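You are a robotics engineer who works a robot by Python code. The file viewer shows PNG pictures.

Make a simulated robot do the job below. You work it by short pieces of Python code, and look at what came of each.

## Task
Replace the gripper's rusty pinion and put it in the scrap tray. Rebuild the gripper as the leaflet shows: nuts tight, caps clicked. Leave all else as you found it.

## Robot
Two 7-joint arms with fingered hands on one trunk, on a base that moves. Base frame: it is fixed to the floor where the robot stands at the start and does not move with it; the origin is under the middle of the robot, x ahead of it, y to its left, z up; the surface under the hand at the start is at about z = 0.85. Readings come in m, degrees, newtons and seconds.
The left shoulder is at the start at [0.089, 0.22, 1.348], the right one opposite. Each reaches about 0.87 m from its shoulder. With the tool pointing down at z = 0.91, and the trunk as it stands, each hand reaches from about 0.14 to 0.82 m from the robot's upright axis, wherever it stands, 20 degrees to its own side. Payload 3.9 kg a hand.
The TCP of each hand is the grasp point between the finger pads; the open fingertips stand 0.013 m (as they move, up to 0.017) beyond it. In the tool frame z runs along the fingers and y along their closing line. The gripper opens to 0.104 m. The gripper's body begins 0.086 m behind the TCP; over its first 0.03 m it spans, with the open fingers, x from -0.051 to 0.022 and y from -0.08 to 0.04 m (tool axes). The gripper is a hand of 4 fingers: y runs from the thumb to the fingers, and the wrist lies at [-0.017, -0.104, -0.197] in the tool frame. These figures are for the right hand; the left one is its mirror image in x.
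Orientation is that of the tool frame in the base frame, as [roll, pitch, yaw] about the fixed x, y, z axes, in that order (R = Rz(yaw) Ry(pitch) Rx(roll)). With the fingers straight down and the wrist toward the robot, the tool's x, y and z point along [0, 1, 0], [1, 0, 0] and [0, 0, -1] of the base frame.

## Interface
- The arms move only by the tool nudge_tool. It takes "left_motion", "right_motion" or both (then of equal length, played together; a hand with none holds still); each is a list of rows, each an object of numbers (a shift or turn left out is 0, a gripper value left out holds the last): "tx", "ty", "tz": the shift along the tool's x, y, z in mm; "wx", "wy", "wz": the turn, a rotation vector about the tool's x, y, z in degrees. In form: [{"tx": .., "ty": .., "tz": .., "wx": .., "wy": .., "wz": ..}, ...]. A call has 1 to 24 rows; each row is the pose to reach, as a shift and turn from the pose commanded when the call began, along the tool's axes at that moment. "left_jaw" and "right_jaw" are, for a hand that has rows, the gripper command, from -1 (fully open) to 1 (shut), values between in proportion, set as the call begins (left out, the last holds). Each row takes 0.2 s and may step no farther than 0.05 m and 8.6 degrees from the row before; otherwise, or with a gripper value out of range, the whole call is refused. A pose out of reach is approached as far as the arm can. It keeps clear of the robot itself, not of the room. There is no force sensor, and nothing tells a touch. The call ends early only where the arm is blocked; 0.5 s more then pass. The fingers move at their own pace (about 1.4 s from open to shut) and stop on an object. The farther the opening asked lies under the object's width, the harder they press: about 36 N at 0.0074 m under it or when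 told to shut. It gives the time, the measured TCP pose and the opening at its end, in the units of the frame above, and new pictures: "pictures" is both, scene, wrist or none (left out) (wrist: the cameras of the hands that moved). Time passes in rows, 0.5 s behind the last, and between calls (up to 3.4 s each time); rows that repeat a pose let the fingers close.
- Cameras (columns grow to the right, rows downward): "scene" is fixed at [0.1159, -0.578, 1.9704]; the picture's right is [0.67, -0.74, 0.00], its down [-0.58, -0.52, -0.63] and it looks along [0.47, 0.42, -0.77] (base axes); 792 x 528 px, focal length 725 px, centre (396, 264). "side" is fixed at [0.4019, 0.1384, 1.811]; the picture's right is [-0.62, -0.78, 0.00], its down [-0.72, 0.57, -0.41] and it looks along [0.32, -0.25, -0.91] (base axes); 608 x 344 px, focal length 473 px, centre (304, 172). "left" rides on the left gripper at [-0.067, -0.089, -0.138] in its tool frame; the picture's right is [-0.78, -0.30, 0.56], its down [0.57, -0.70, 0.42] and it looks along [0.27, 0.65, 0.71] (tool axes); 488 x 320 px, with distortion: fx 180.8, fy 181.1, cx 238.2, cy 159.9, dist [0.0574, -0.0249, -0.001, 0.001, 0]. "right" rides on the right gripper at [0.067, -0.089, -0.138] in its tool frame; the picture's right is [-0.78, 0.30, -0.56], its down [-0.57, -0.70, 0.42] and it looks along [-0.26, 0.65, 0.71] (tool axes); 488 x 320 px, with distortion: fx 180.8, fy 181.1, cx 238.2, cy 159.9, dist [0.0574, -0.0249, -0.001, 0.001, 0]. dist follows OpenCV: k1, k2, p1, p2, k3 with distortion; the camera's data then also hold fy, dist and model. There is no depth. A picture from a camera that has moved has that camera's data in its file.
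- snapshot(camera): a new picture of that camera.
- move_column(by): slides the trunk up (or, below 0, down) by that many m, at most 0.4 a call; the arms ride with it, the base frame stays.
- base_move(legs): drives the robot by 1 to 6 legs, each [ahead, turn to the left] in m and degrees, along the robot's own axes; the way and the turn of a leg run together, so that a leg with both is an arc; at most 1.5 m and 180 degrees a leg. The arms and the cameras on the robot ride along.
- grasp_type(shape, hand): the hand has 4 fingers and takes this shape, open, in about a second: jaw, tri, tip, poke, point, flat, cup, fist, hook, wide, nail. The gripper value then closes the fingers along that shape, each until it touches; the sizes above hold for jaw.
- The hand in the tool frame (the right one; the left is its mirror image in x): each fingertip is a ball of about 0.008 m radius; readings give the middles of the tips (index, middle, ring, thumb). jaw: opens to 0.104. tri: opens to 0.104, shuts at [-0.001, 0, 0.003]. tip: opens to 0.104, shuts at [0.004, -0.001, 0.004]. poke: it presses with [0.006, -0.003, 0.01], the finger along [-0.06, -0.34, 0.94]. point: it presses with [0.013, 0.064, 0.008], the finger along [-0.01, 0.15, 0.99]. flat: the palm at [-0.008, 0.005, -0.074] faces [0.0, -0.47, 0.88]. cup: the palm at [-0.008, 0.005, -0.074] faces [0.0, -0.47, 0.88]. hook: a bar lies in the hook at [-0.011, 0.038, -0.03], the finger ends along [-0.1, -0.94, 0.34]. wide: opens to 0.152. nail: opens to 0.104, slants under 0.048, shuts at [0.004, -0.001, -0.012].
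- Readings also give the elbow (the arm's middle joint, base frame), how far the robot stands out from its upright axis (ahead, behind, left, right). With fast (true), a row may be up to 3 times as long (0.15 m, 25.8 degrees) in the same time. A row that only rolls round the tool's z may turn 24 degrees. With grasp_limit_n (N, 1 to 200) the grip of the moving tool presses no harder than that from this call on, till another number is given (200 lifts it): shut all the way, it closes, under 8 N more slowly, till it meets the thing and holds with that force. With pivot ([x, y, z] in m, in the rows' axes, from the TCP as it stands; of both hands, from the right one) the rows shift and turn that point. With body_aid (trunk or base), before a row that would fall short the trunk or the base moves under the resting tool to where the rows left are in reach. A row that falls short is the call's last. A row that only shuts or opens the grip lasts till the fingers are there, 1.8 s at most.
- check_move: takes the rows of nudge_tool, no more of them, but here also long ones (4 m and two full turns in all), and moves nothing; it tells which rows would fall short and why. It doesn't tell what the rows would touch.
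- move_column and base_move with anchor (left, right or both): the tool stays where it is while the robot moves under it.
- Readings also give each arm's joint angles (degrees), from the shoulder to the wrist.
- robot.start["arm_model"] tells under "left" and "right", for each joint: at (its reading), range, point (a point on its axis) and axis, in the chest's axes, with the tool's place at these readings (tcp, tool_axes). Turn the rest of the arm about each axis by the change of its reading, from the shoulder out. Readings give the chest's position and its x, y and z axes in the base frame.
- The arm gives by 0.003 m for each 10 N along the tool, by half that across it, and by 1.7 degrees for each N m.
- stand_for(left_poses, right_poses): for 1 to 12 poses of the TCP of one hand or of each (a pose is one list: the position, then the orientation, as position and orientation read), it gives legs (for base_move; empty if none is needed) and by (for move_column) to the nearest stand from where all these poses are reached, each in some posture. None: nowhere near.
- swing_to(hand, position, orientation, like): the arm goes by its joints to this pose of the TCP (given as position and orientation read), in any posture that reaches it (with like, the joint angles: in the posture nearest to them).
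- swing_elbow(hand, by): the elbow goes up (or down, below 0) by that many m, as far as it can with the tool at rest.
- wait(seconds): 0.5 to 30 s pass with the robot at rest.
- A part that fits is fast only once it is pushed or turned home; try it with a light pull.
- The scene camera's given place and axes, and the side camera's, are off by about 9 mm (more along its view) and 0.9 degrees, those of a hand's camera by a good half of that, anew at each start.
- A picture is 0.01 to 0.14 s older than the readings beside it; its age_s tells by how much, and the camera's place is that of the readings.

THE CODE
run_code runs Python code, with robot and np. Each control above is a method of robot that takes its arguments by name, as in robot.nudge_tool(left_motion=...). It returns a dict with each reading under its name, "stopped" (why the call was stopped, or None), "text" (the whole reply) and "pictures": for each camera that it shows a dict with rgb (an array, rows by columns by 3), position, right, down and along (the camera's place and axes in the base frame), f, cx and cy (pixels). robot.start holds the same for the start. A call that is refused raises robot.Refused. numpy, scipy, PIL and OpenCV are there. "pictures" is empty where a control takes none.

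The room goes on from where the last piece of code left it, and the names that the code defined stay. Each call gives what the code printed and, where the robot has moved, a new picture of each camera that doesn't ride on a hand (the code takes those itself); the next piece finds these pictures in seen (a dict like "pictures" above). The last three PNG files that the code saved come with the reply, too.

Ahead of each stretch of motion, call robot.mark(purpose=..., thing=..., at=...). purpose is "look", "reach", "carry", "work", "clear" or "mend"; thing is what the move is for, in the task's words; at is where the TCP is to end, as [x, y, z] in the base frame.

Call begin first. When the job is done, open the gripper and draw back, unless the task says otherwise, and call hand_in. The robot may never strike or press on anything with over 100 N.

Request:
begin()

```text
The code runs in /workdir/runs/start0.
clock: 0.0
left_position: [0.6042, 0.0446, 1.1084]
left_orientation: [-180.0, 0.1, 90.0]
left_finger_gap: 0.1035
left_shape: jaw
left_fingertips: [[-0.0115, 0.0582, 0.0029], [0.0109, 0.0602, 0.0045], [0.0345, 0.0602, 0.0], [0.0001, -0.0599, 0.0011]]
left_joint angles: [64.3, 46.1, -53.8, 95.2, -133.1, 78.7, -122.1]
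left_elbow: [0.335, 0.3644, 1.2853]
right_position: [0.4217, -0.3242, 1.0695]
right_orientation: [-180.0, 0.0, 90.1]
right_finger_gap: 0.1036
right_shape: jaw
right_fingertips: [[0.012, 0.0588, 0.0032], [-0.011, 0.0602, 0.0041], [-0.0346, 0.059, 0.0003], [0.0001, -0.0598, 0.0007]]
right_joint angles: [-18.7, 38.6, 5.5, 143.7, 29.6, -82.7, 23.2]
right_elbow: [0.0058, -0.4046, 1.1179]
trunk travel left (down, up): [-0.79, 0.15]
robot x, y, heading: [-0.0013, 0.0012, -0.1]
stands out: [0.682, 0.235, 0.437, 0.481]
chest position: [-0.0007, -0.0001, 1.3382]
chest axes: [[1.0, 0.0, -0.0002], [0.0, 1.0, 0.0001], [0.0002, -0.0001, 1.0]]
at 0 s; pictures: scene, side
```

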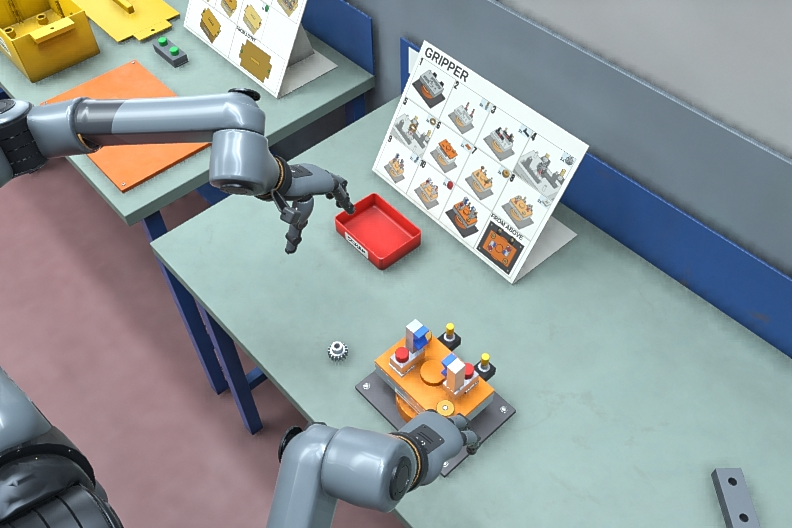

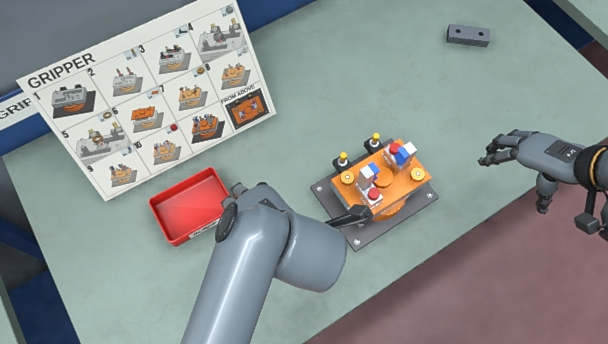

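```python
from PIL import Image
import cv2, json
print(robot.start.keys())
S={}
for c in ['scene','side','left','right']:
    r=robot.snapshot(camera=c)
    p=r['pictures'][c]; S[c]=p
    print(c,{k:(v if k!='rgb' else v.shape) for k,v in p.items()})
def crop(p,box,s,name):
    im=Image.fromarray(p['rgb'] if isinstance(p,dict) else p).crop(box)
    im=im.resize((int(im.width*s),int(im.height*s)),Image.LANCZOS); im.save(name); return im
crop(S['scene'],(360,30,600,290),5,'a.png')
crop(S['side'],(10,0,290,210),5,'b.png')
crop(S['scene'],(310,300,530,480),6,'c.png')
print(robot.start['arm_model'])
```

```text
dict_keys(['stopped', 'text', 'clock', 'left_position', 'left_orientation', 'left_finger_gap', 'left_shape', 'left_fingertips', 'left_joint angles', 'left_elbow', 'right_position', 'right_orientation', 'right_finger_gap', 'right_shape', 'right_fingertips', 'right_joint angles', 'right_elbow', 'trunk travel left (down, up)', 'robot x, y, heading', 'stands out', 'chest position', 'chest axes', 'pictures', 'arm_model'])
scene {'position': array([ 0.1159, -0.578 ,  1.9704]), 'right': array([ 0.6675, -0.7446,  0.    ]), 'down': array([-0.5765, -0.5168, -0.6329]), 'along': array([ 0.4713,  0.4225, -0.7742]), 'f': 725.3, 'cx': 396.0, 'cy': 264.0, 'age_s': 0.067, 'rgb': (528, 792, 3)}
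side {'position': array([0.4019, 0.1384, 1.811 ]), 'right': array([-0.621 , -0.7838,  0.    ]), 'down': array([-0.7155,  0.5668, -0.4084]), 'along': array([ 0.3201, -0.2536, -0.9128]), 'f': 472.6, 'cx': 304.0, 'cy': 172.0, 'age_s': 0.084, 'rgb': (344, 608, 3)}
left {'position': array([ 0.5148, -0.0223,  1.2459]), 'right': array([-0.2976, -0.7742, -0.5586]), 'down': array([-0.7006,  0.5746, -0.4232]), 'along': array([ 0.6485,  0.2654, -0.7135]), 'f': 180.8, 'cx': 238.2, 'cy': 159.9, 'fy': 181.1, 'dist': array([ 0.0574, -0.0249, -0.001 ,  0.001 ,  0.    ]), 'model': 'radial', 'age_s': 0.013, 'rgb': (320, 488, 3)}
right {'position': array([ 0.3334, -0.258 ,  1.2071]), 'right': array([ 0.2957, -0.7764,  0.5566]), 'down': array([-0.7009, -0.5723, -0.4258]), 'along': array([ 0.6491, -0.2642, -0.7133]), 'f': 180.8, 'cx': 238.2, 'cy': 159.9, 'fy': 181.1, 'dist': array([ 0.0574, -0.0249, -0.001 ,  0.001 ,  0.    ]), 'model': 'radial', 'age_s': 0.022, 'rgb': (320, 488, 3)}
{'left': {'at': [64.29, 46.14, -53.82, 95.18, -133.13, 78.67, -122.1], 'range': [[-66.0, 170.0], [-23.0, 147.0], [-147.0, 147.0], [2.0, 144.0], [-164.0, 164.0], [-115.0, 115.0], [-172.0, 172.0]], 'point': [[0.0698, 0.1536, 0.0001], [0.0883, 0.2197, 0.0112], [0.1567, 0.2695, -0.0079], [0.3344, 0.3626, -0.0482], [0.4177, 0.2869, -0.0372], [0.4999, 0.0617, -0.0322], [0.5331, 0.0617, -0.0762]], 'axis': [[0.0, -0.9554, -0.2955], [0.4337, -0.2662, 0.8609], [-0.7884, -0.5747, 0.2195], [-0.0925, -0.242, -0.9659], [-0.5344, 0.8305, -0.1569], [0.6764, 0.5316, 0.5098], [-0.6019, 0.0, 0.7985]], 'slides': [False, False, False, False, False, False, False], 'tcp': [0.6044, 0.0449, -0.2288], 'tool_axes': [[-0.0001, 1.0, -0.0001], [1.0, 0.0001, 0.0002], [0.0002, -0.0001, -1.0]]}, 'right': {'at': [-18.68, 38.55, 5.51, 143.75, 29.56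, -82.7, 23.17], 'range': [[-66.0, 170.0], [-23.0, 147.0], [-147.0, 147.0], [2.0, 144.0], [-164.0, 164.0], [-115.0, 115.0], [-172.0, 172.0]], 'point': [[0.0698, -0.1535, 0.0001], [0.0632, -0.2227, 0.0011], [0.0374, -0.2755, -0.0627], [0.0054, -0.4038, -0.2188], [0.1109, -0.376, -0.1889], [0.3167, -0.342, -0.0706], [0.3498, -0.342, -0.1146]], 'axis': [[0.0, -0.9553, 0.2956], [-0.9474, 0.0946, 0.3058], [-0.2981, -0.6088, -0.7352], [0.025, -0.7749, 0.6315], [0.8046, 0.3905, 0.4473], [0.3144, -0.9192, 0.2369], [0.6019, 0.0, -0.7986]], 'slides': [False, False, False, False, False, False, False], 'tcp': [0.4212, -0.3252, -0.2672], 'tool_axes': [[-0.0002, 1.0, -0.0001], [1.0, 0.0002, 0.0001], [0.0001, -0.0001, -1.0]]}}
at 0 s; pictures: a.png, b.png, c.png
```

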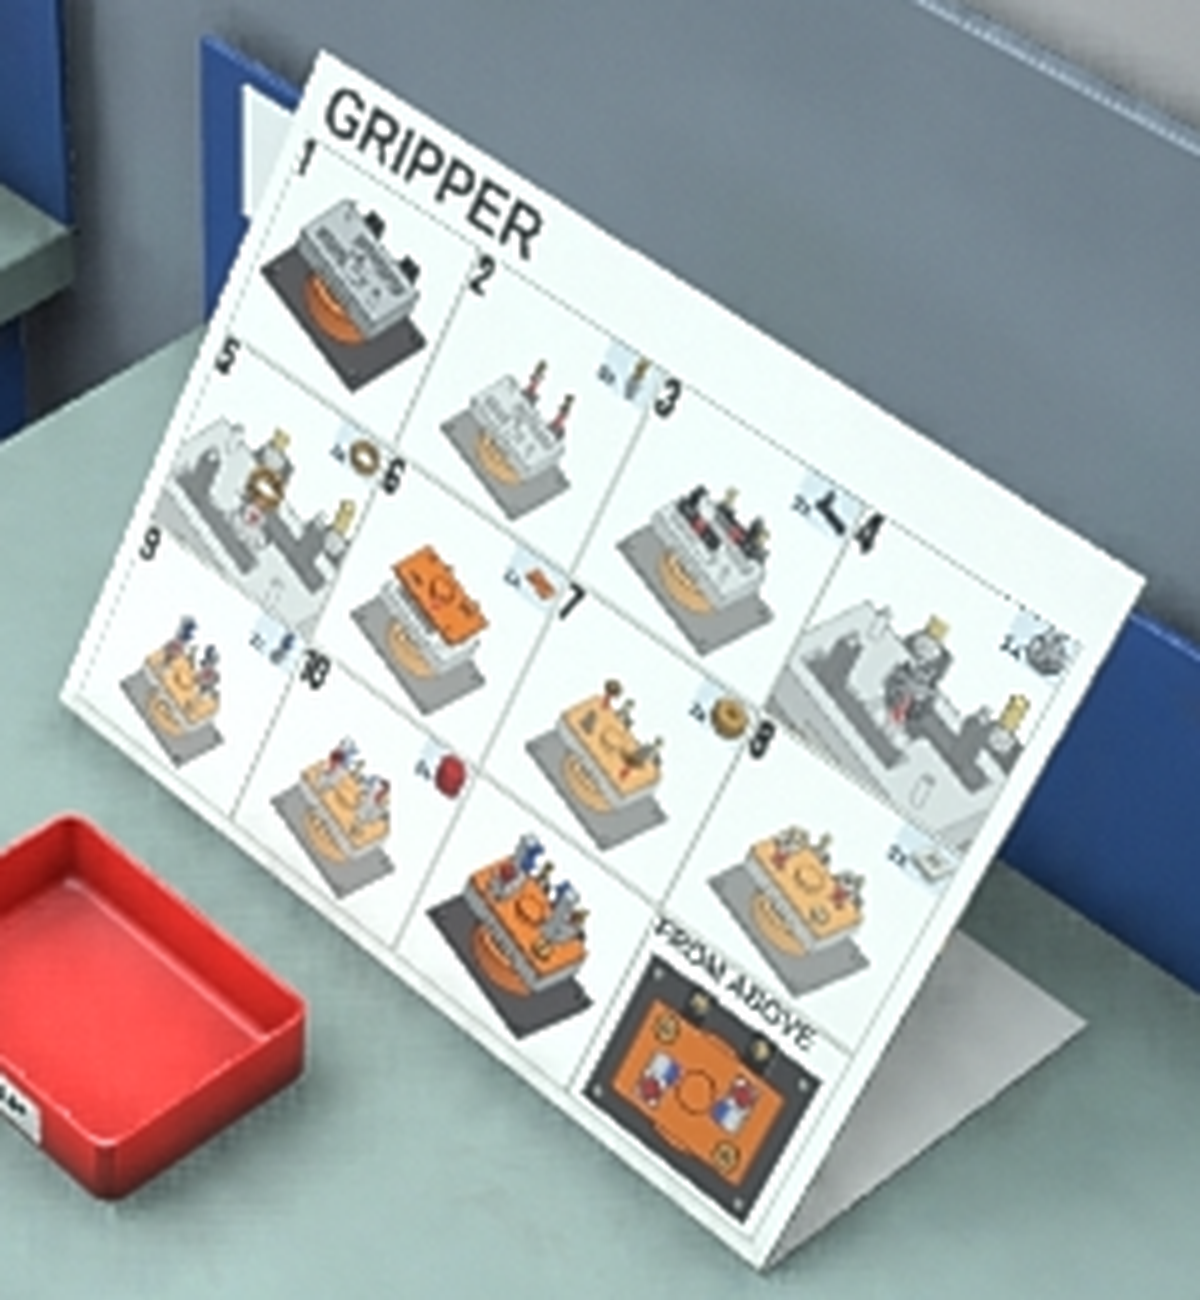

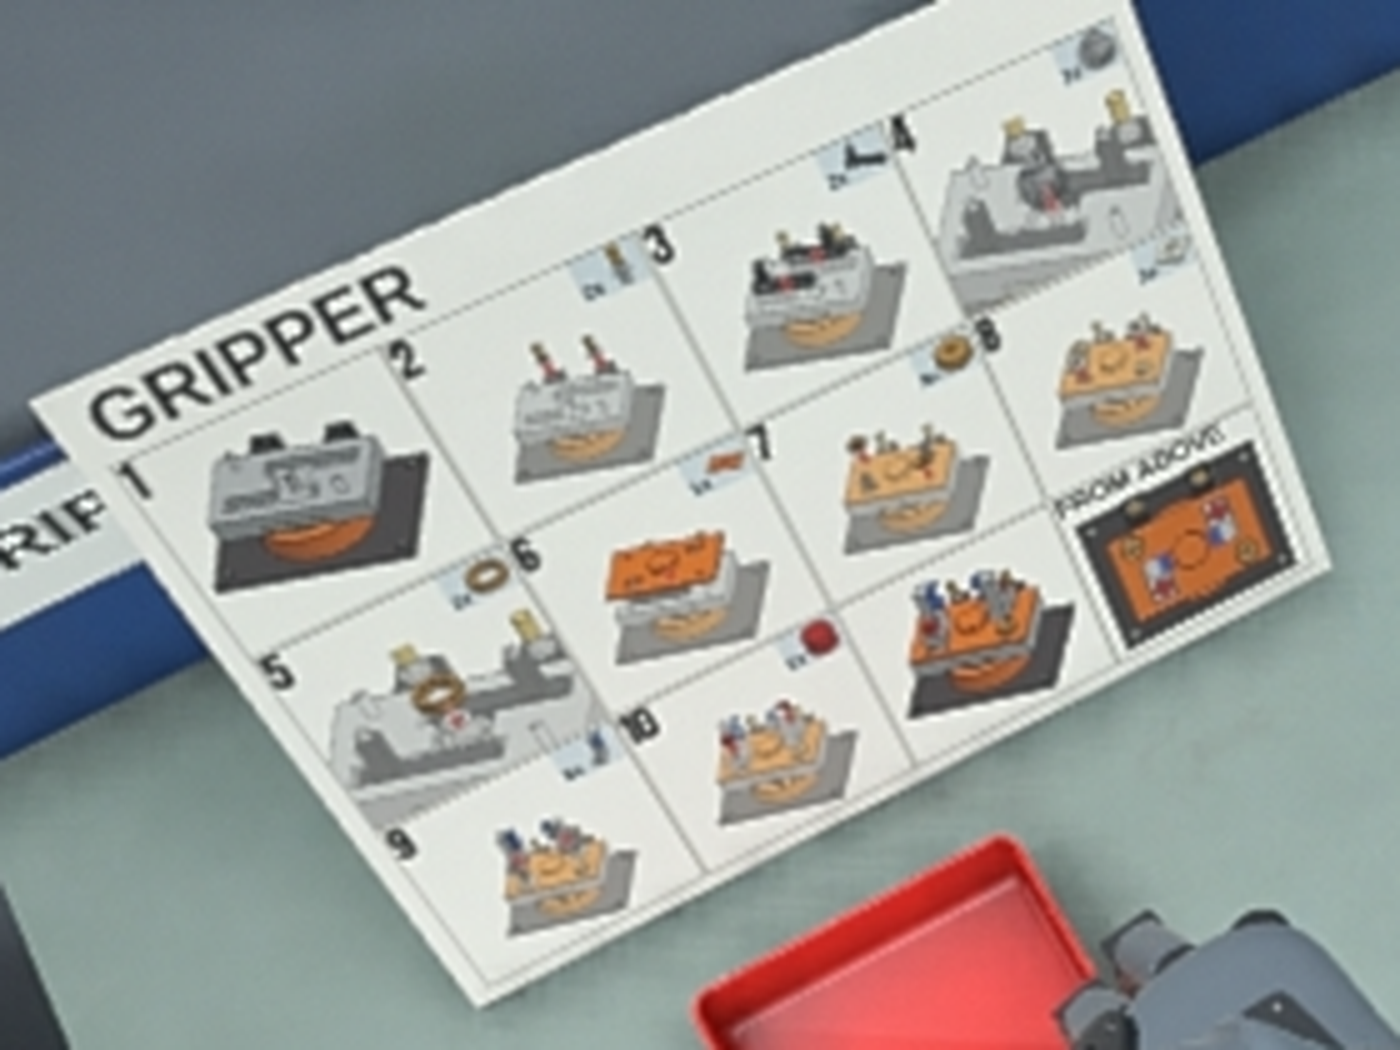

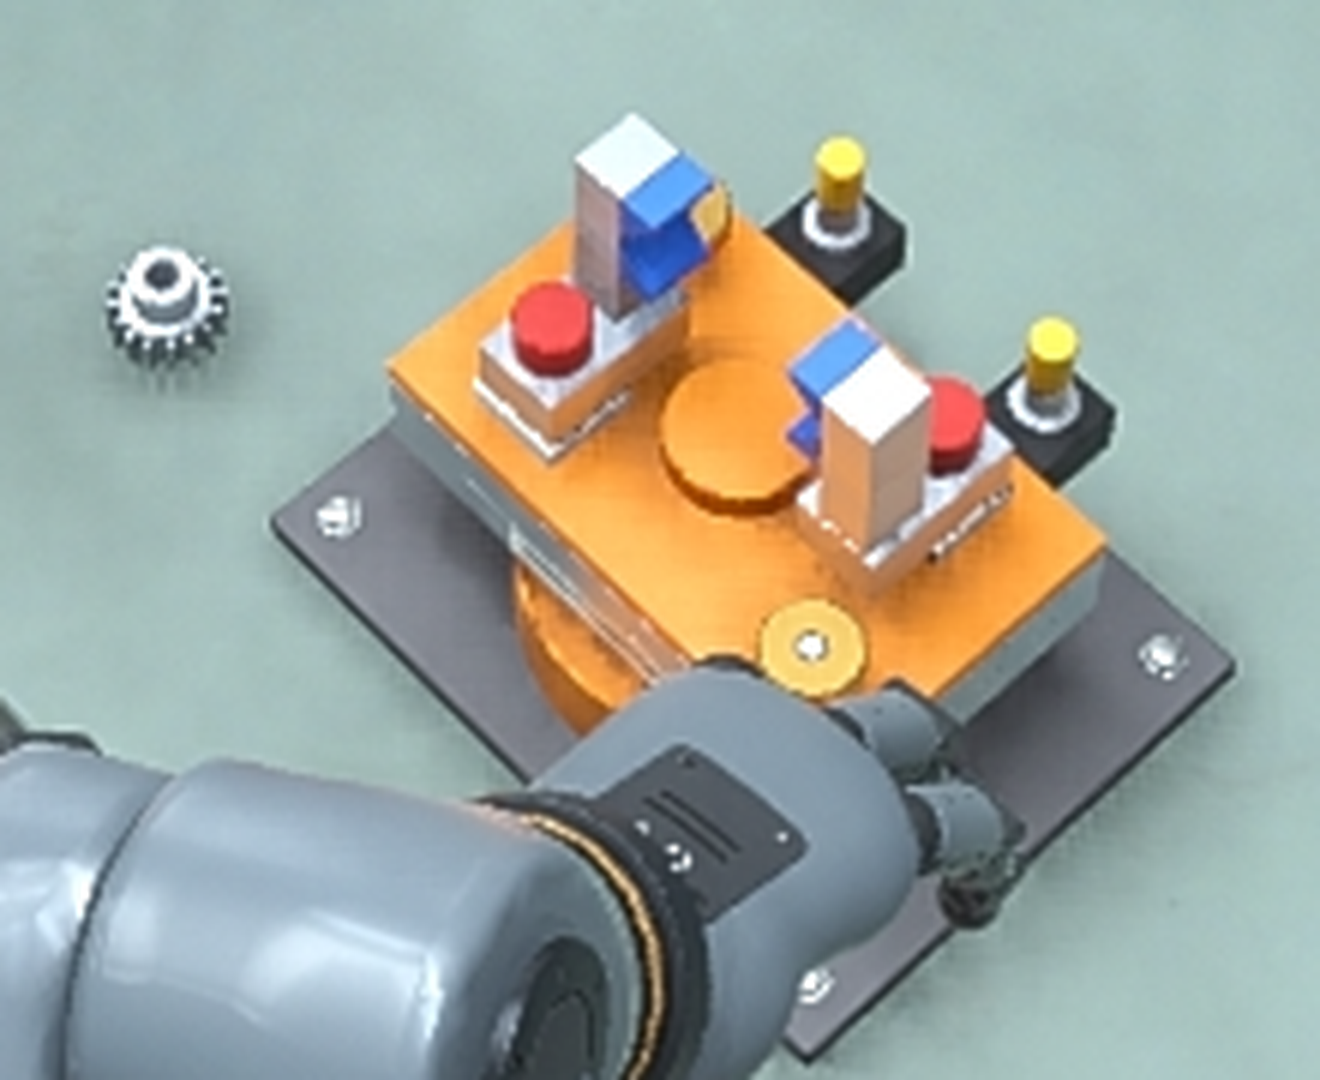

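```python
crop(S['left'],(0,0,488,320),3,'a.png')
crop(S['right'],(0,0,488,320),3,'b.png')
crop(S['side'],(300,120,450,260),9,'c.png')
```

```text
at 0 s; pictures: a.png, b.png, c.png
```

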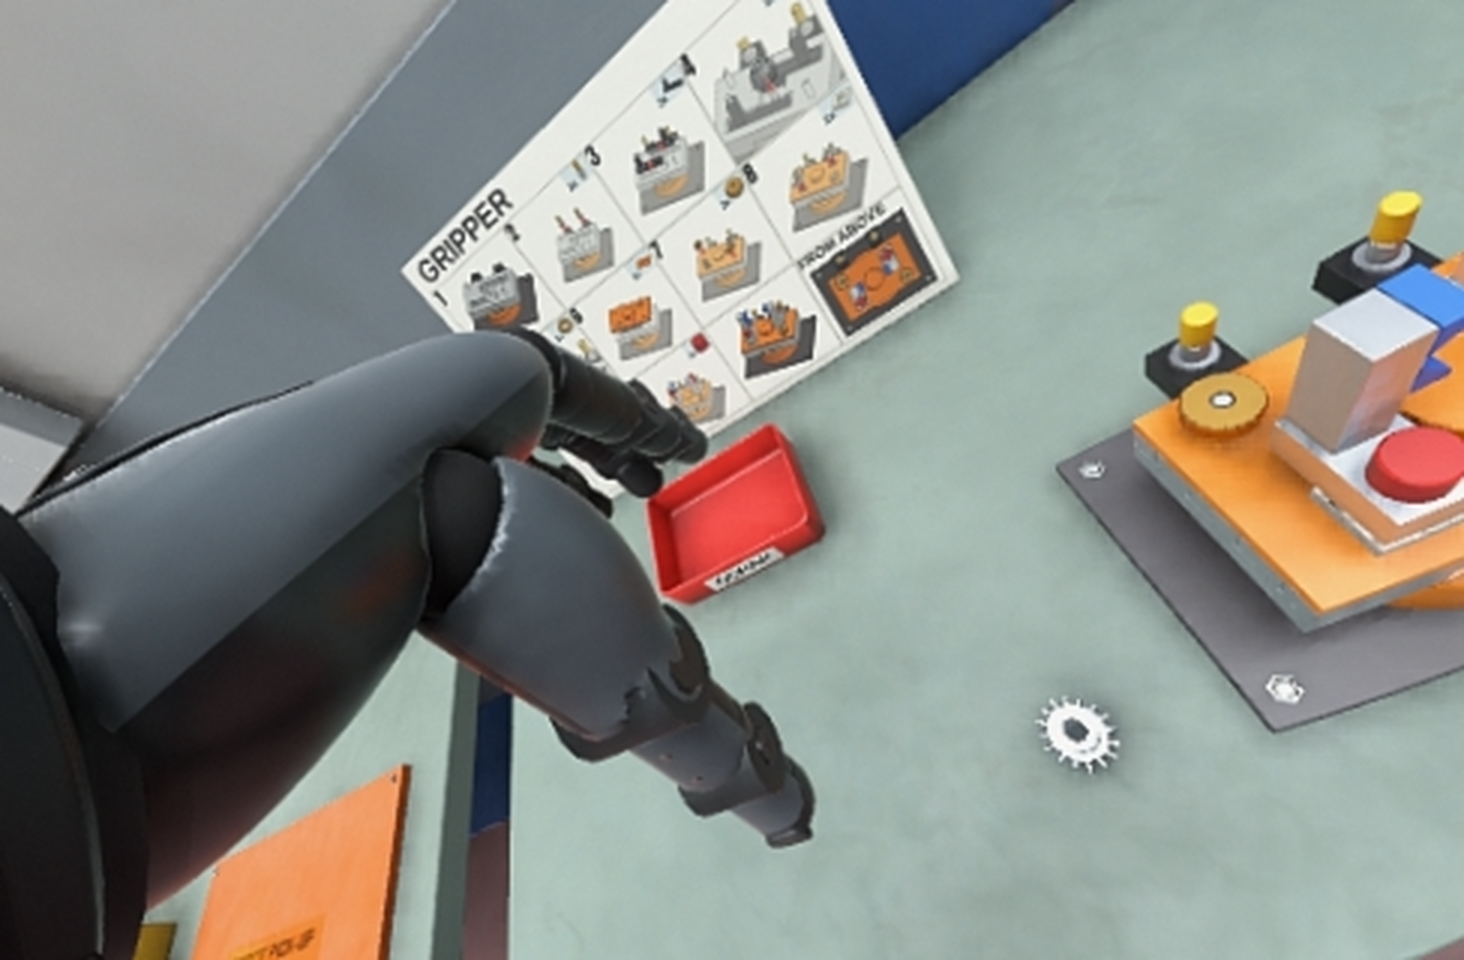

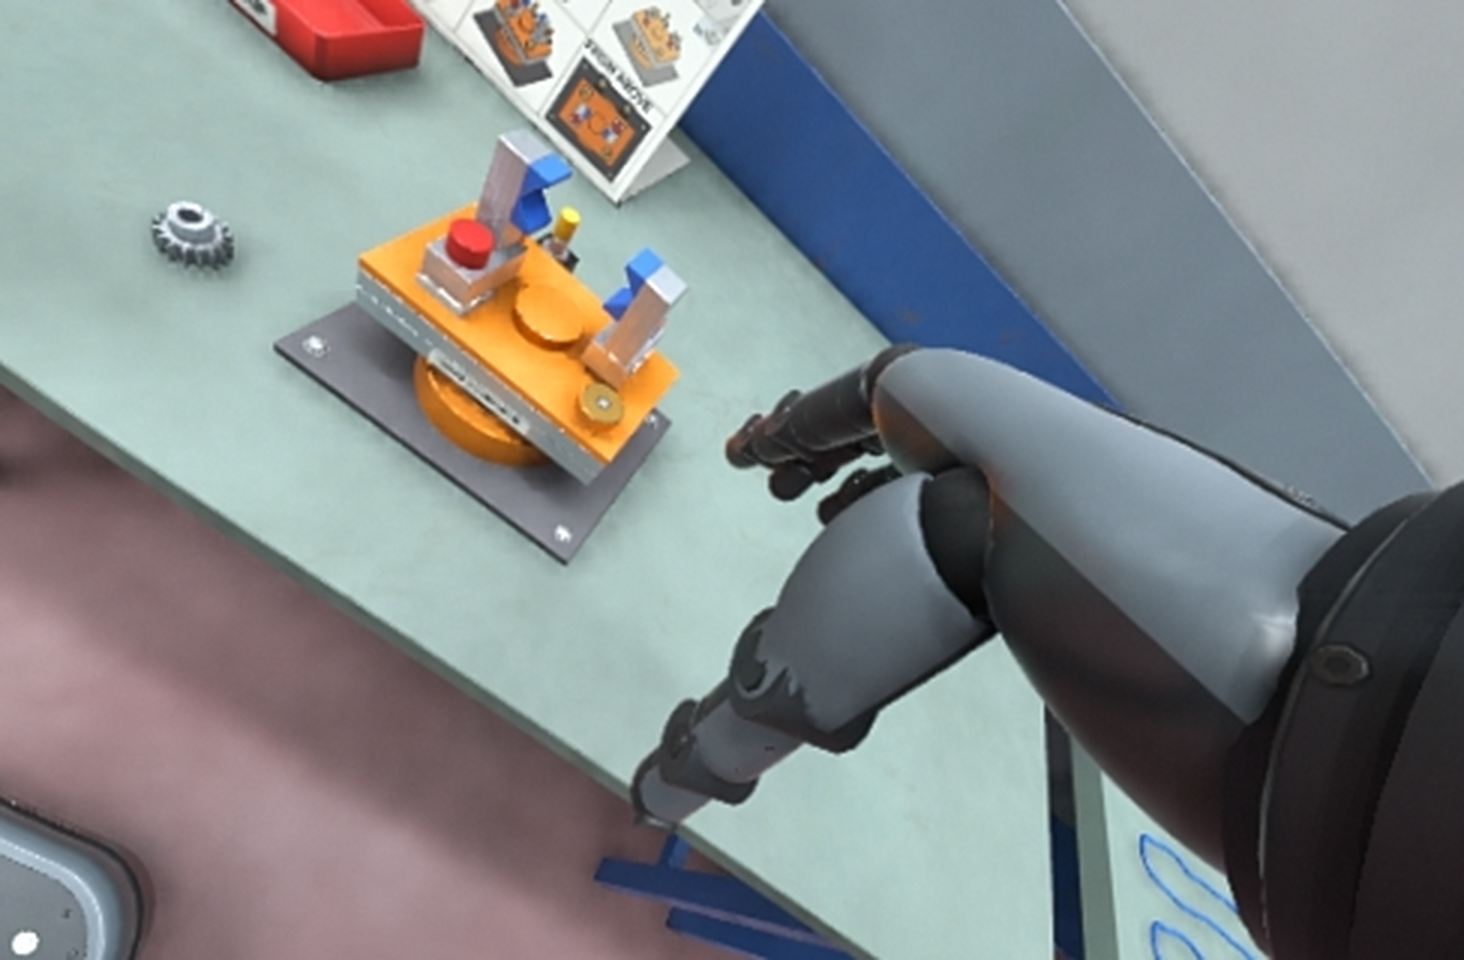

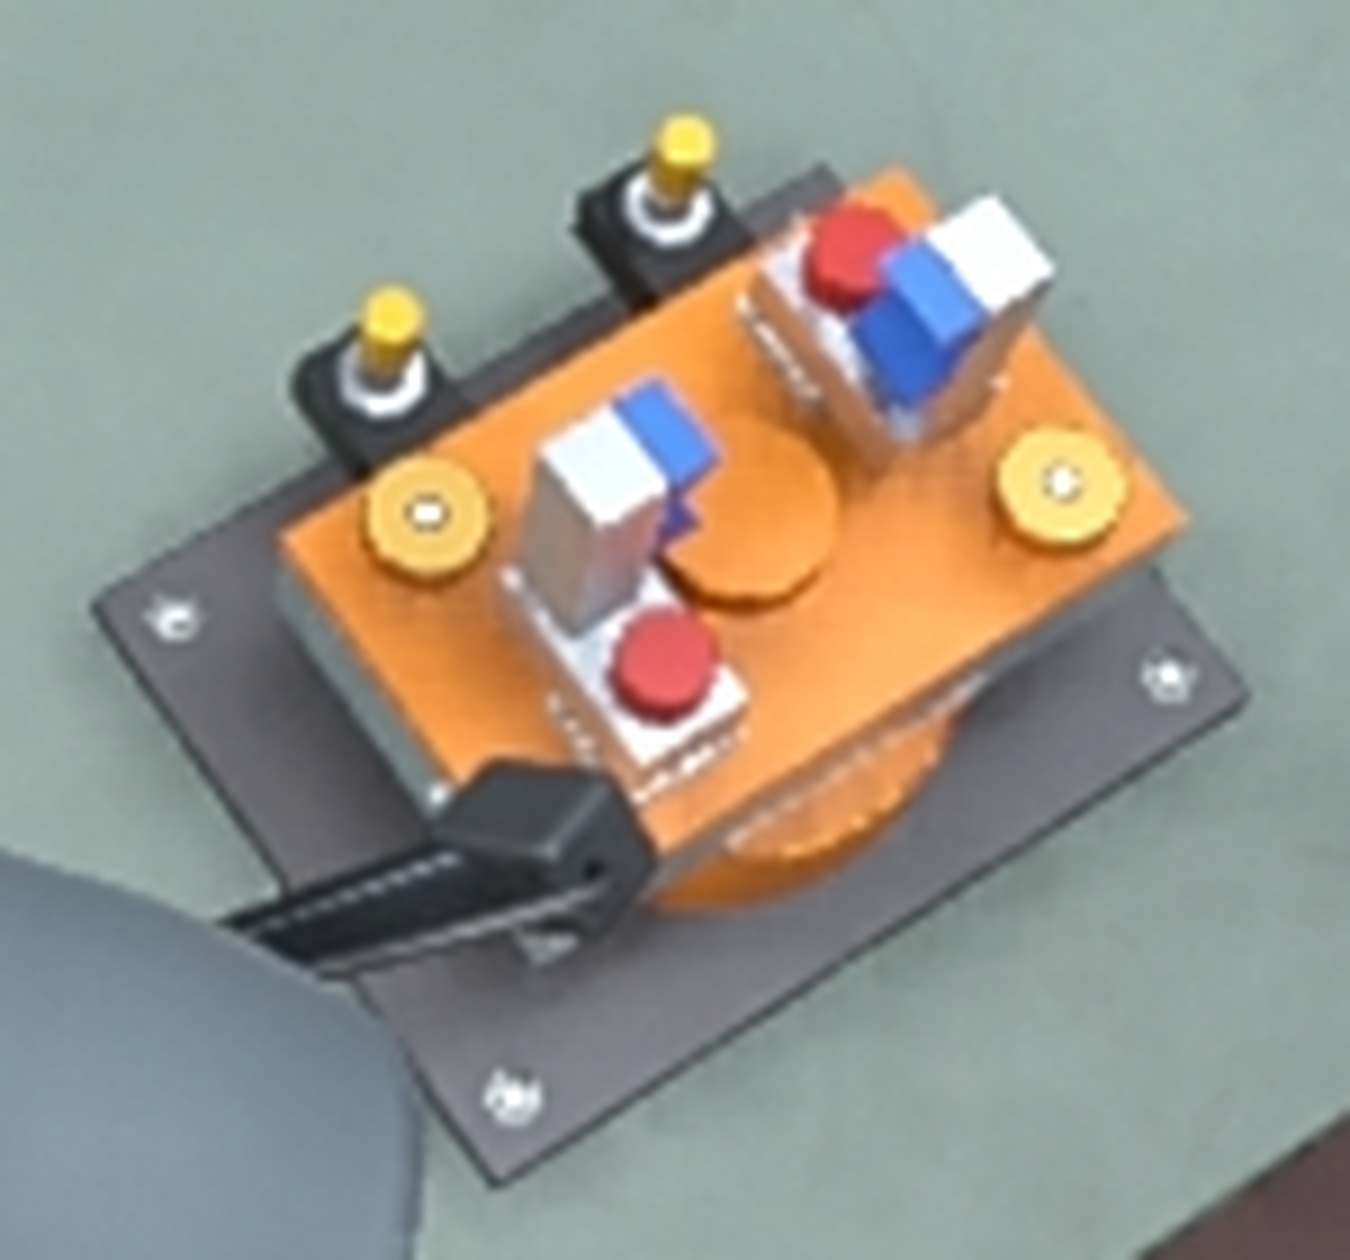

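```python
from scipy.spatial.transform import Rotation as Rot
def rect(p,corners,W,H,name):
    M=cv2.getPerspectiveTransform(np.float32(corners),np.float32([[0,0],[W,0],[W,H],[0,H]]))
    im=cv2.warpPerspective(p['rgb'],M,(W,H),flags=cv2.INTER_LANCZOS4)
    Image.fromarray(im).save(name); return im
c=np.array([[322,48],[1146,578],[762,1274],[60,700]])/5+[360,30]-0.5
L1=rect(S['scene'],c,1600,1350,'a.png')
c=np.array([[30,398],[1095,-62],[1333,566],[478,1008]])/5+[10,0]-0.5
L2=rect(S['side'],c,1600,1350,'b.png')
```

```text
at 0 s; pictures: a.png, b.png
```

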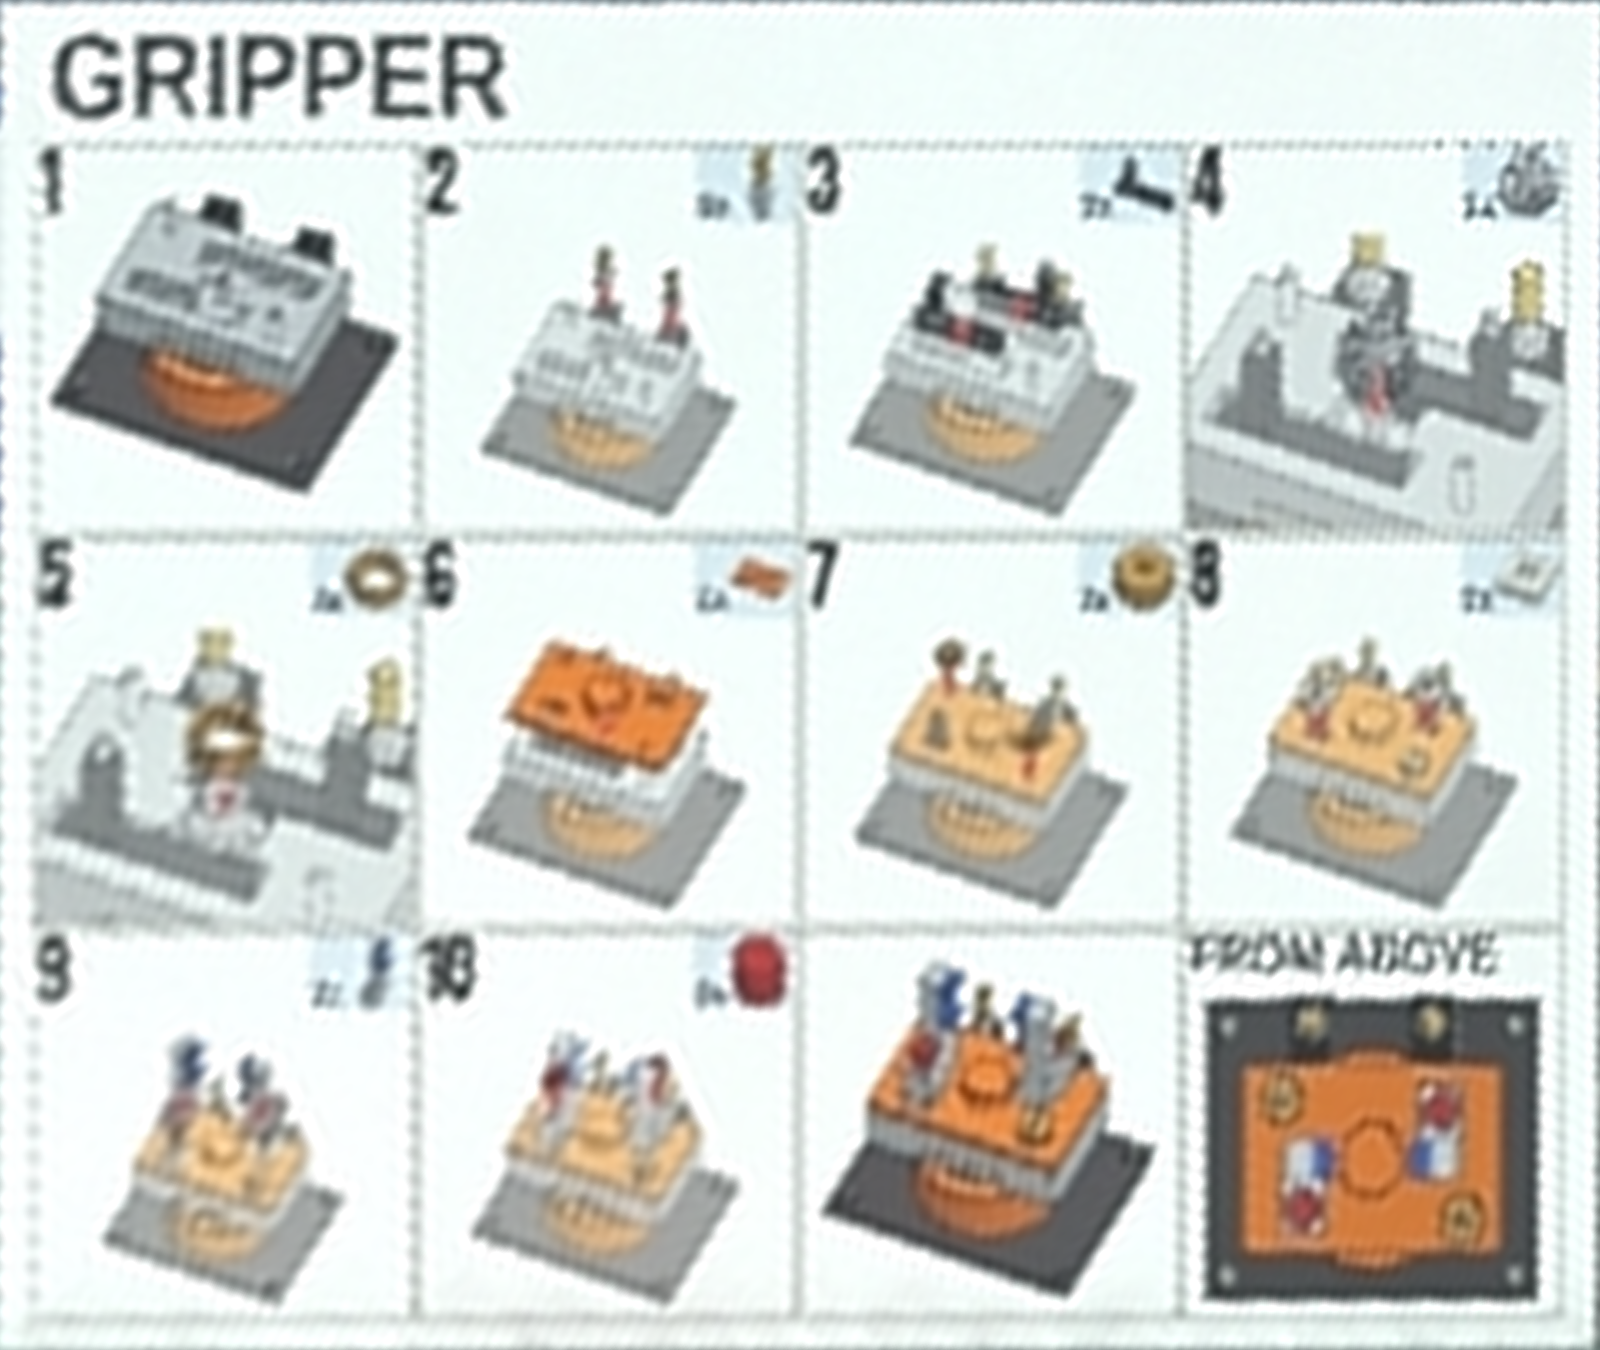

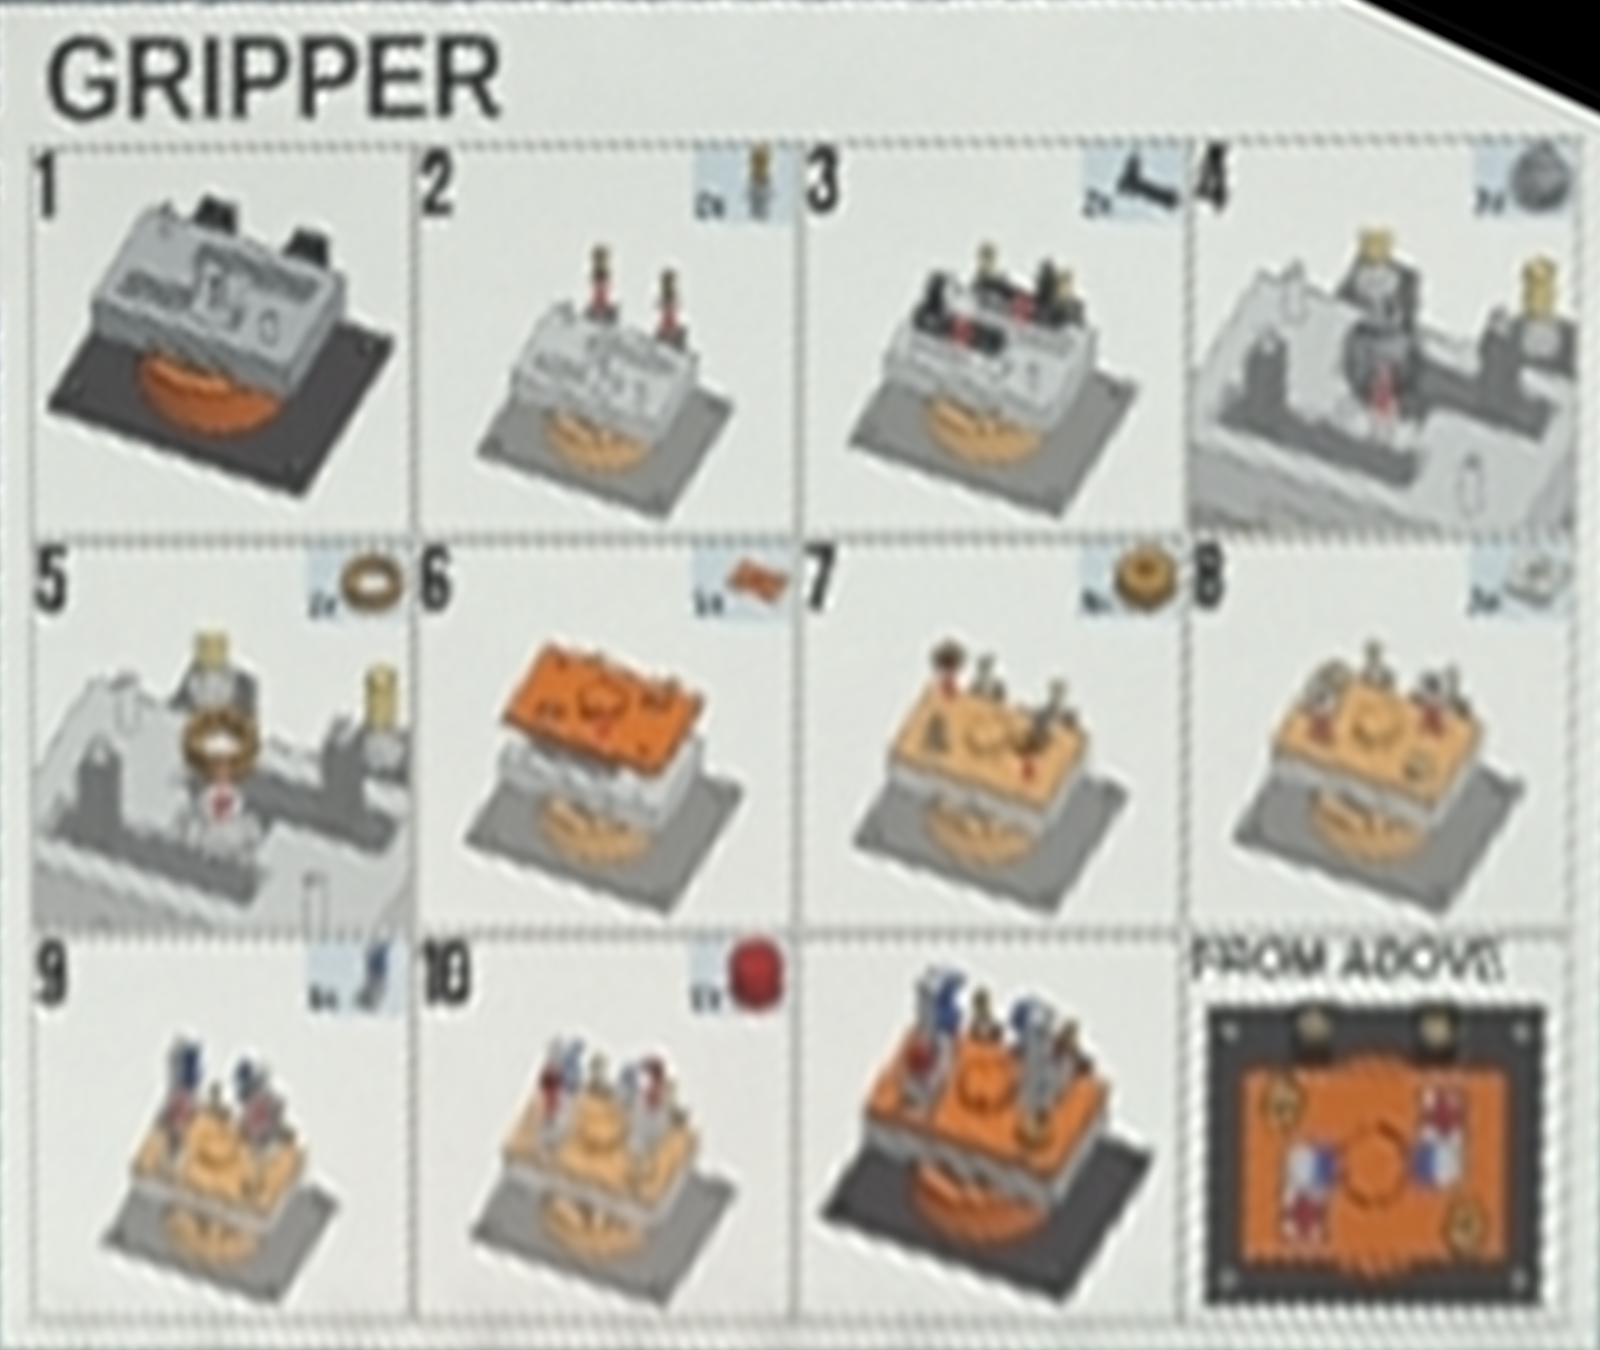

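```python
from scipy.optimize import least_squares
import pickle
np.set_printoptions(precision=4,suppress=True,linewidth=160)
def Rof(o): return Rot.from_euler('xyz',o,degrees=True).as_matrix()
CAL={c:np.zeros(6) for c in ['scene','side','left','right']}   # dpos (cam axes), drot (cam axes)
def campose(p,cal=None):
    cal=CAL[p['cam']] if cal is None else cal
    R=np.stack([p['right'],p['down'],p['along']],1)
    U,_,Vt=np.linalg.svd(R); R=U@Vt
    return p['position']+R@cal[:3], R@Rot.from_rotvec(cal[3:]).as_matrix()
def proj(p,X,cal=None):
    C,R=campose(p,cal); q=(np.atleast_2d(X)-C)@R
    x=q[:,0]/q[:,2]; y=q[:,1]/q[:,2]
    if 'dist' in p:
        k1,k2,p1,p2,k3=p['dist']; r2=x*x+y*y; d=1+k1*r2+k2*r2*r2+k3*r2**3
        x,y=x*d+2*p1*x*y+p2*(r2+2*x*x), y*d+p1*(r2+2*y*y)+2*p2*x*y
    o=np.stack([p['f']*x+p['cx'],p.get('fy',p['f'])*y+p['cy']],1)
    return o[0] if np.ndim(X)==1 else o
def ray(p,uv,cal=None):
    C,R=campose(p,cal)
    xd=(uv[0]-p['cx'])/p['f']; yd=(uv[1]-p['cy'])/p.get('fy',p['f']); x,y=xd,yd
    if 'dist' in p:
        k1,k2,p1,p2,k3=p['dist']
        for _ in range(30):
            r2=x*x+y*y; d=1+k1*r2+k2*r2*r2+k3*r2**3
            x,y=(xd-2*p1*x*y-p2*(r2+2*x*x))/d,(yd-p1*(r2+2*y*y)-2*p2*x*y)/d
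    v=R@np.array([x,y,1]); return C,v/np.linalg.norm(v)
def onz(p,uv,z):
    C,v=ray(p,uv); return C+v*(z-C[2])/v[2]
for c in S: S[c]['cam']=c
V={'sc0':S['scene'],'sd0':S['side'],'l0':S['left'],'r0':S['right']}
OBS=[]
def add(v,org,s,d,sig=0.4):
    for k,xy in d.items(): OBS.append((v,k,np.array(org)+np.array(xy)/s,sig))
add('sc0',(310,300),6,dict(bNL=(272,520),bFR=(1235,662),bNR=(806,1055),tNL=(339,516),tFR=(1161,655),cNL=(388,363),cFR=(1106,541),nutR=(811,646),capL=(552,314),capR=(945,410),sL=(840,157),sR=(1052,339),
 jLFL=(632,114),jLNL=(576,160),jLNR=(622,199),jLFR=(681,152),jLbF=(712,182),jLbN=(654,228),jRFL=(883,346),jRNL=(822,399),jRNR=(872,441),jRFR=(931,387),jRbF=(851,318),jRbN=(789,369),pin=(162,272)))
add('sd0',(300,120),9,dict(bFL=(92,602),bNL=(498,1184),bNR=(1250,695),bFR=(824,163),tFL=(172,617),tNL=(513,1096),tNR=(1167,676),cFL=(281,537),cFR=(897,165),cNR=(1188,517),nutL=(427,512),nutR=(1061,482),capL=(666,657),capR=(858,250),sL=(393,314),sR=(686,142),
 jLFL=(540,450),jLNL=(598,523),jLNR=(668,482),jLFR=(609,407),jLbF=(655,378),jLbN=(718,455),jRFL=(920,238),jRNL=(985,312),jRNR=(1054,270),jRFR=(993,196),jRbF=(880,262),jRbN=(945,340)))
add('l0',(0,0),3,dict(bFL=(1057,466),bNL=(1274,729),tFL=(1091,469),tNL=(1285,689),cFL=(1134,421),cNL=(1320,612),nutL=(1222,399),capL=(1420,459),sL=(1198,313),sR=(1401,204),jLFL=(1310,322),jLNL=(1368,366),jLNR=(1436,328),jLFR=(1374,287),pin=(1074,729),lfTL=(402,270),lfBR=(959,279)),0.5)
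add('r0',(0,0),3,dict(bNL=(275,346),bNR=(566,560),bFR=(671,423),tNL=(315,345),tNR=(562,534),tFR=(652,420),cNL=(358,259),cNR=(606,461),cFR=(679,373),nutR=(602,403),capL=(470,237),sL=(569,215),pin=(188,214),lfBR=(618,203)),0.5)
add('sc0',(360,30),5,dict(lfTL=(322,48),lfBR=(762,1274),lfBL=(60,700)),0.6)
add('sd0',(10,0),5,dict(lfTL=(30,398),lfBR=(1333,566),lfBL=(478,1008)),0.6)
def tri(obs):
    A=np.zeros((3,3));b=np.zeros(3)
    for p,uv in obs:
        C,v=ray(p,uv); M=np.eye(3)-np.outer(v,v); w=(p['f']/ (1.1 if p['cam'] in('scene','side') else 0.25))**2
        A+=w*M;b+=w*M@C
    return np.linalg.solve(A,b)
PT={}
def BA(verbose=True):
    names=sorted({o[1] for o in OBS}); names=[n for n in names if sum(o[1]==n for o in OBS)>1]
    cams=list(CAL); X0=np.concatenate([CAL[c] for c in cams]+[tri([(V[o[0]],o[2]) for o in OBS if o[1]==n]) for n in names])
    byv={}
    for o in OBS:
        if o[1] in names: byv.setdefault(o[0],[]).append(o)
    def res(x):
        cal={c:x[6*i:6*i+6] for i,c in enumerate(cams)}; P=x[24:].reshape(-1,3); r=[]
        for v,ol in byv.items():
            r.append(((proj(V[v],P[[names.index(o[1]) for o in ol]],cal[V[v]['cam']])-np.array([o[2] for o in ol]))/np.array([o[3] for o in ol])[:,None]).ravel())
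        for c in cams:
            k=1 if c in('scene','side') else 0.55
            r.append(cal[c]/(k*np.array([.005,.005,.008,.009,.009,.009])))
        return np.concatenate(r)
    s=least_squares(res,X0,loss='soft_l1',x_scale=0.001)
    for i,c in enumerate(cams): CAL[c]=s.x[6*i:6*i+6]
    for i,n in enumerate(names): PT[n]=s.x[24+3*i:27+3*i]
    if verbose:
        print('rms',np.sqrt(np.mean(s.fun**2)))
        for c in cams: print(c,CAL[c][:3]*1000,np.degrees(CAL[c][3:]))
        for n in names: print(n,PT[n],[ (o[0],round(float(np.linalg.norm(proj(V[o[0]],PT[n])-o[2])),1)) for o in OBS if o[1]==n])
BA()
```

```text
rms 0.4332017650188643
scene [-3.8771  0.6527  0.2713] [-0.1266 -0.4585  0.2832]
side [-2.7362  3.2798 -0.6055] [-0.1774 -0.1943 -0.0206]
left [ 1.2312 -1.0919  3.7476] [ 0.0642 -0.2357 -0.3049]
right [ 1.2184 -0.1631 -3.2356] [-0.1636 -0.1768  0.1255]
bFL [ 0.7008 -0.1079  0.8498] [('sd0', 0.0), ('l0', 0.0)]
bFR [ 0.6781 -0.3278  0.8536] [('sc0', 0.1), ('sd0', 0.1), ('r0', 0.3)]
bNL [ 0.5305 -0.0906  0.8502] [('sc0', 0.2), ('sd0', 0.3), ('l0', 0.1), ('r0', 0.3)]
bNR [ 0.5084 -0.3104  0.8524] [('sc0', 0.2), ('sd0', 0.0), ('r0', 0.6)]
cFL [ 0.6593 -0.1281  0.9379] [('sd0', 0.3), ('l0', 0.2)]
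cFR [ 0.6425 -0.2992  0.9374] [('sc0', 0.3), ('sd0', 0.3), ('r0', 0.2)]
cNL [ 0.555  -0.1173  0.9357] [('sc0', 0.3), ('l0', 0.3), ('r0', 0.2)]
cNR [ 0.5371 -0.2884  0.9384] [('sd0', 0.3), ('r0', 0.6)]
capL [ 0.5756 -0.1598  0.9808] [('sc0', 0.5), ('sd0', 0.1), ('l0', 0.3), ('r0', 0.2)]
capR [ 0.6216 -0.2564  0.9821] [('sc0', 0.3), ('sd0', 0.5)]
jLFL [ 0.6157 -0.1532  1.0264] [('sc0', 0.3), ('sd0', 0.2), ('l0', 0.4)]
jLFR [ 0.6142 -0.171   1.0271] [('sc0', 0.1), ('sd0', 0.4), ('l0', 0.2)]
jLNL [ 0.5953 -0.1513  1.0248] [('sc0', 0.1), ('sd0', 0.9), ('l0', 0.3)]
jLNR [ 0.5937 -0.1689  1.0265] [('sc0', 0.3), ('sd0', 0.2), ('l0', 0.1)]
jLbF [ 0.6132 -0.1826  1.0256] [('sc0', 0.0), ('sd0', 0.0)]
jLbN [ 0.5922 -0.1809  1.0261] [('sc0', 0.1), ('sd0', 0.1)]
jRFL [ 0.6037 -0.2471  1.0255] [('sc0', 0.2), ('sd0', 0.3)]
jRFR [ 0.6009 -0.2644  1.028 ] [('sc0', 0.2), ('sd0', 0.4)]
jRNL [ 0.5821 -0.2455  1.0254] [('sc0', 0.2), ('sd0', 0.2)]
jRNR [ 0.5803 -0.2628  1.0265] [('sc0', 0.1), ('sd0', 0.1)]
jRbF [ 0.6043 -0.2362  1.0266] [('sc0', 0.1), ('sd0', 0.2)]
jRbN [ 0.5825 -0.2341  1.0268] [('sc0', 0.1), ('sd0', 0.1)]
lfBL [0.9481 0.2609 0.8514] [('sc0', 0.0), ('sd0', 0.0)]
lfBR [ 0.8959 -0.1619  0.8506] [('l0', 0.6), ('r0', 0.6), ('sc0', 0.6), ('sd0', 0.2)]
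lfTL [1.0966 0.2409 1.1183] [('l0', 0.3), ('sc0', 0.4), ('sd0', 0.2)]
nutL [ 0.6387 -0.151   0.9561] [('sd0', 0.1), ('l0', 0.1)]
nutR [ 0.5582 -0.2653  0.9543] [('sc0', 0.1), ('sd0', 0.1), ('r0', 0.2)]
pin [ 0.5614 -0.0161  0.8707] [('sc0', 0.2), ('l0', 0.1), ('r0', 0.3)]
sL [ 0.6798 -0.1755  0.9573] [('sc0', 0.1), ('sd0', 0.1), ('l0', 0.3), ('r0', 0.3)]
sR [ 0.6716 -0.2561  0.9567] [('sc0', 0.2), ('sd0', 0.1), ('l0', 0.3)]
tFL [ 0.6828 -0.1181  0.8595] [('sd0', 0.1), ('l0', 0.1)]
tFR [ 0.6645 -0.3114  0.8564] [('sc0', 0.1), ('r0', 0.1)]
tNL [ 0.5428 -0.1058  0.8553] [('sc0', 0.1), ('sd0', 0.0), ('l0', 0.1), ('r0', 0.2)]
tNR [ 0.5241 -0.2977  0.8536] [('sd0', 0.0), ('r0', 0.0)]
at 0 s; pictures: none, as the robot has not moved
```

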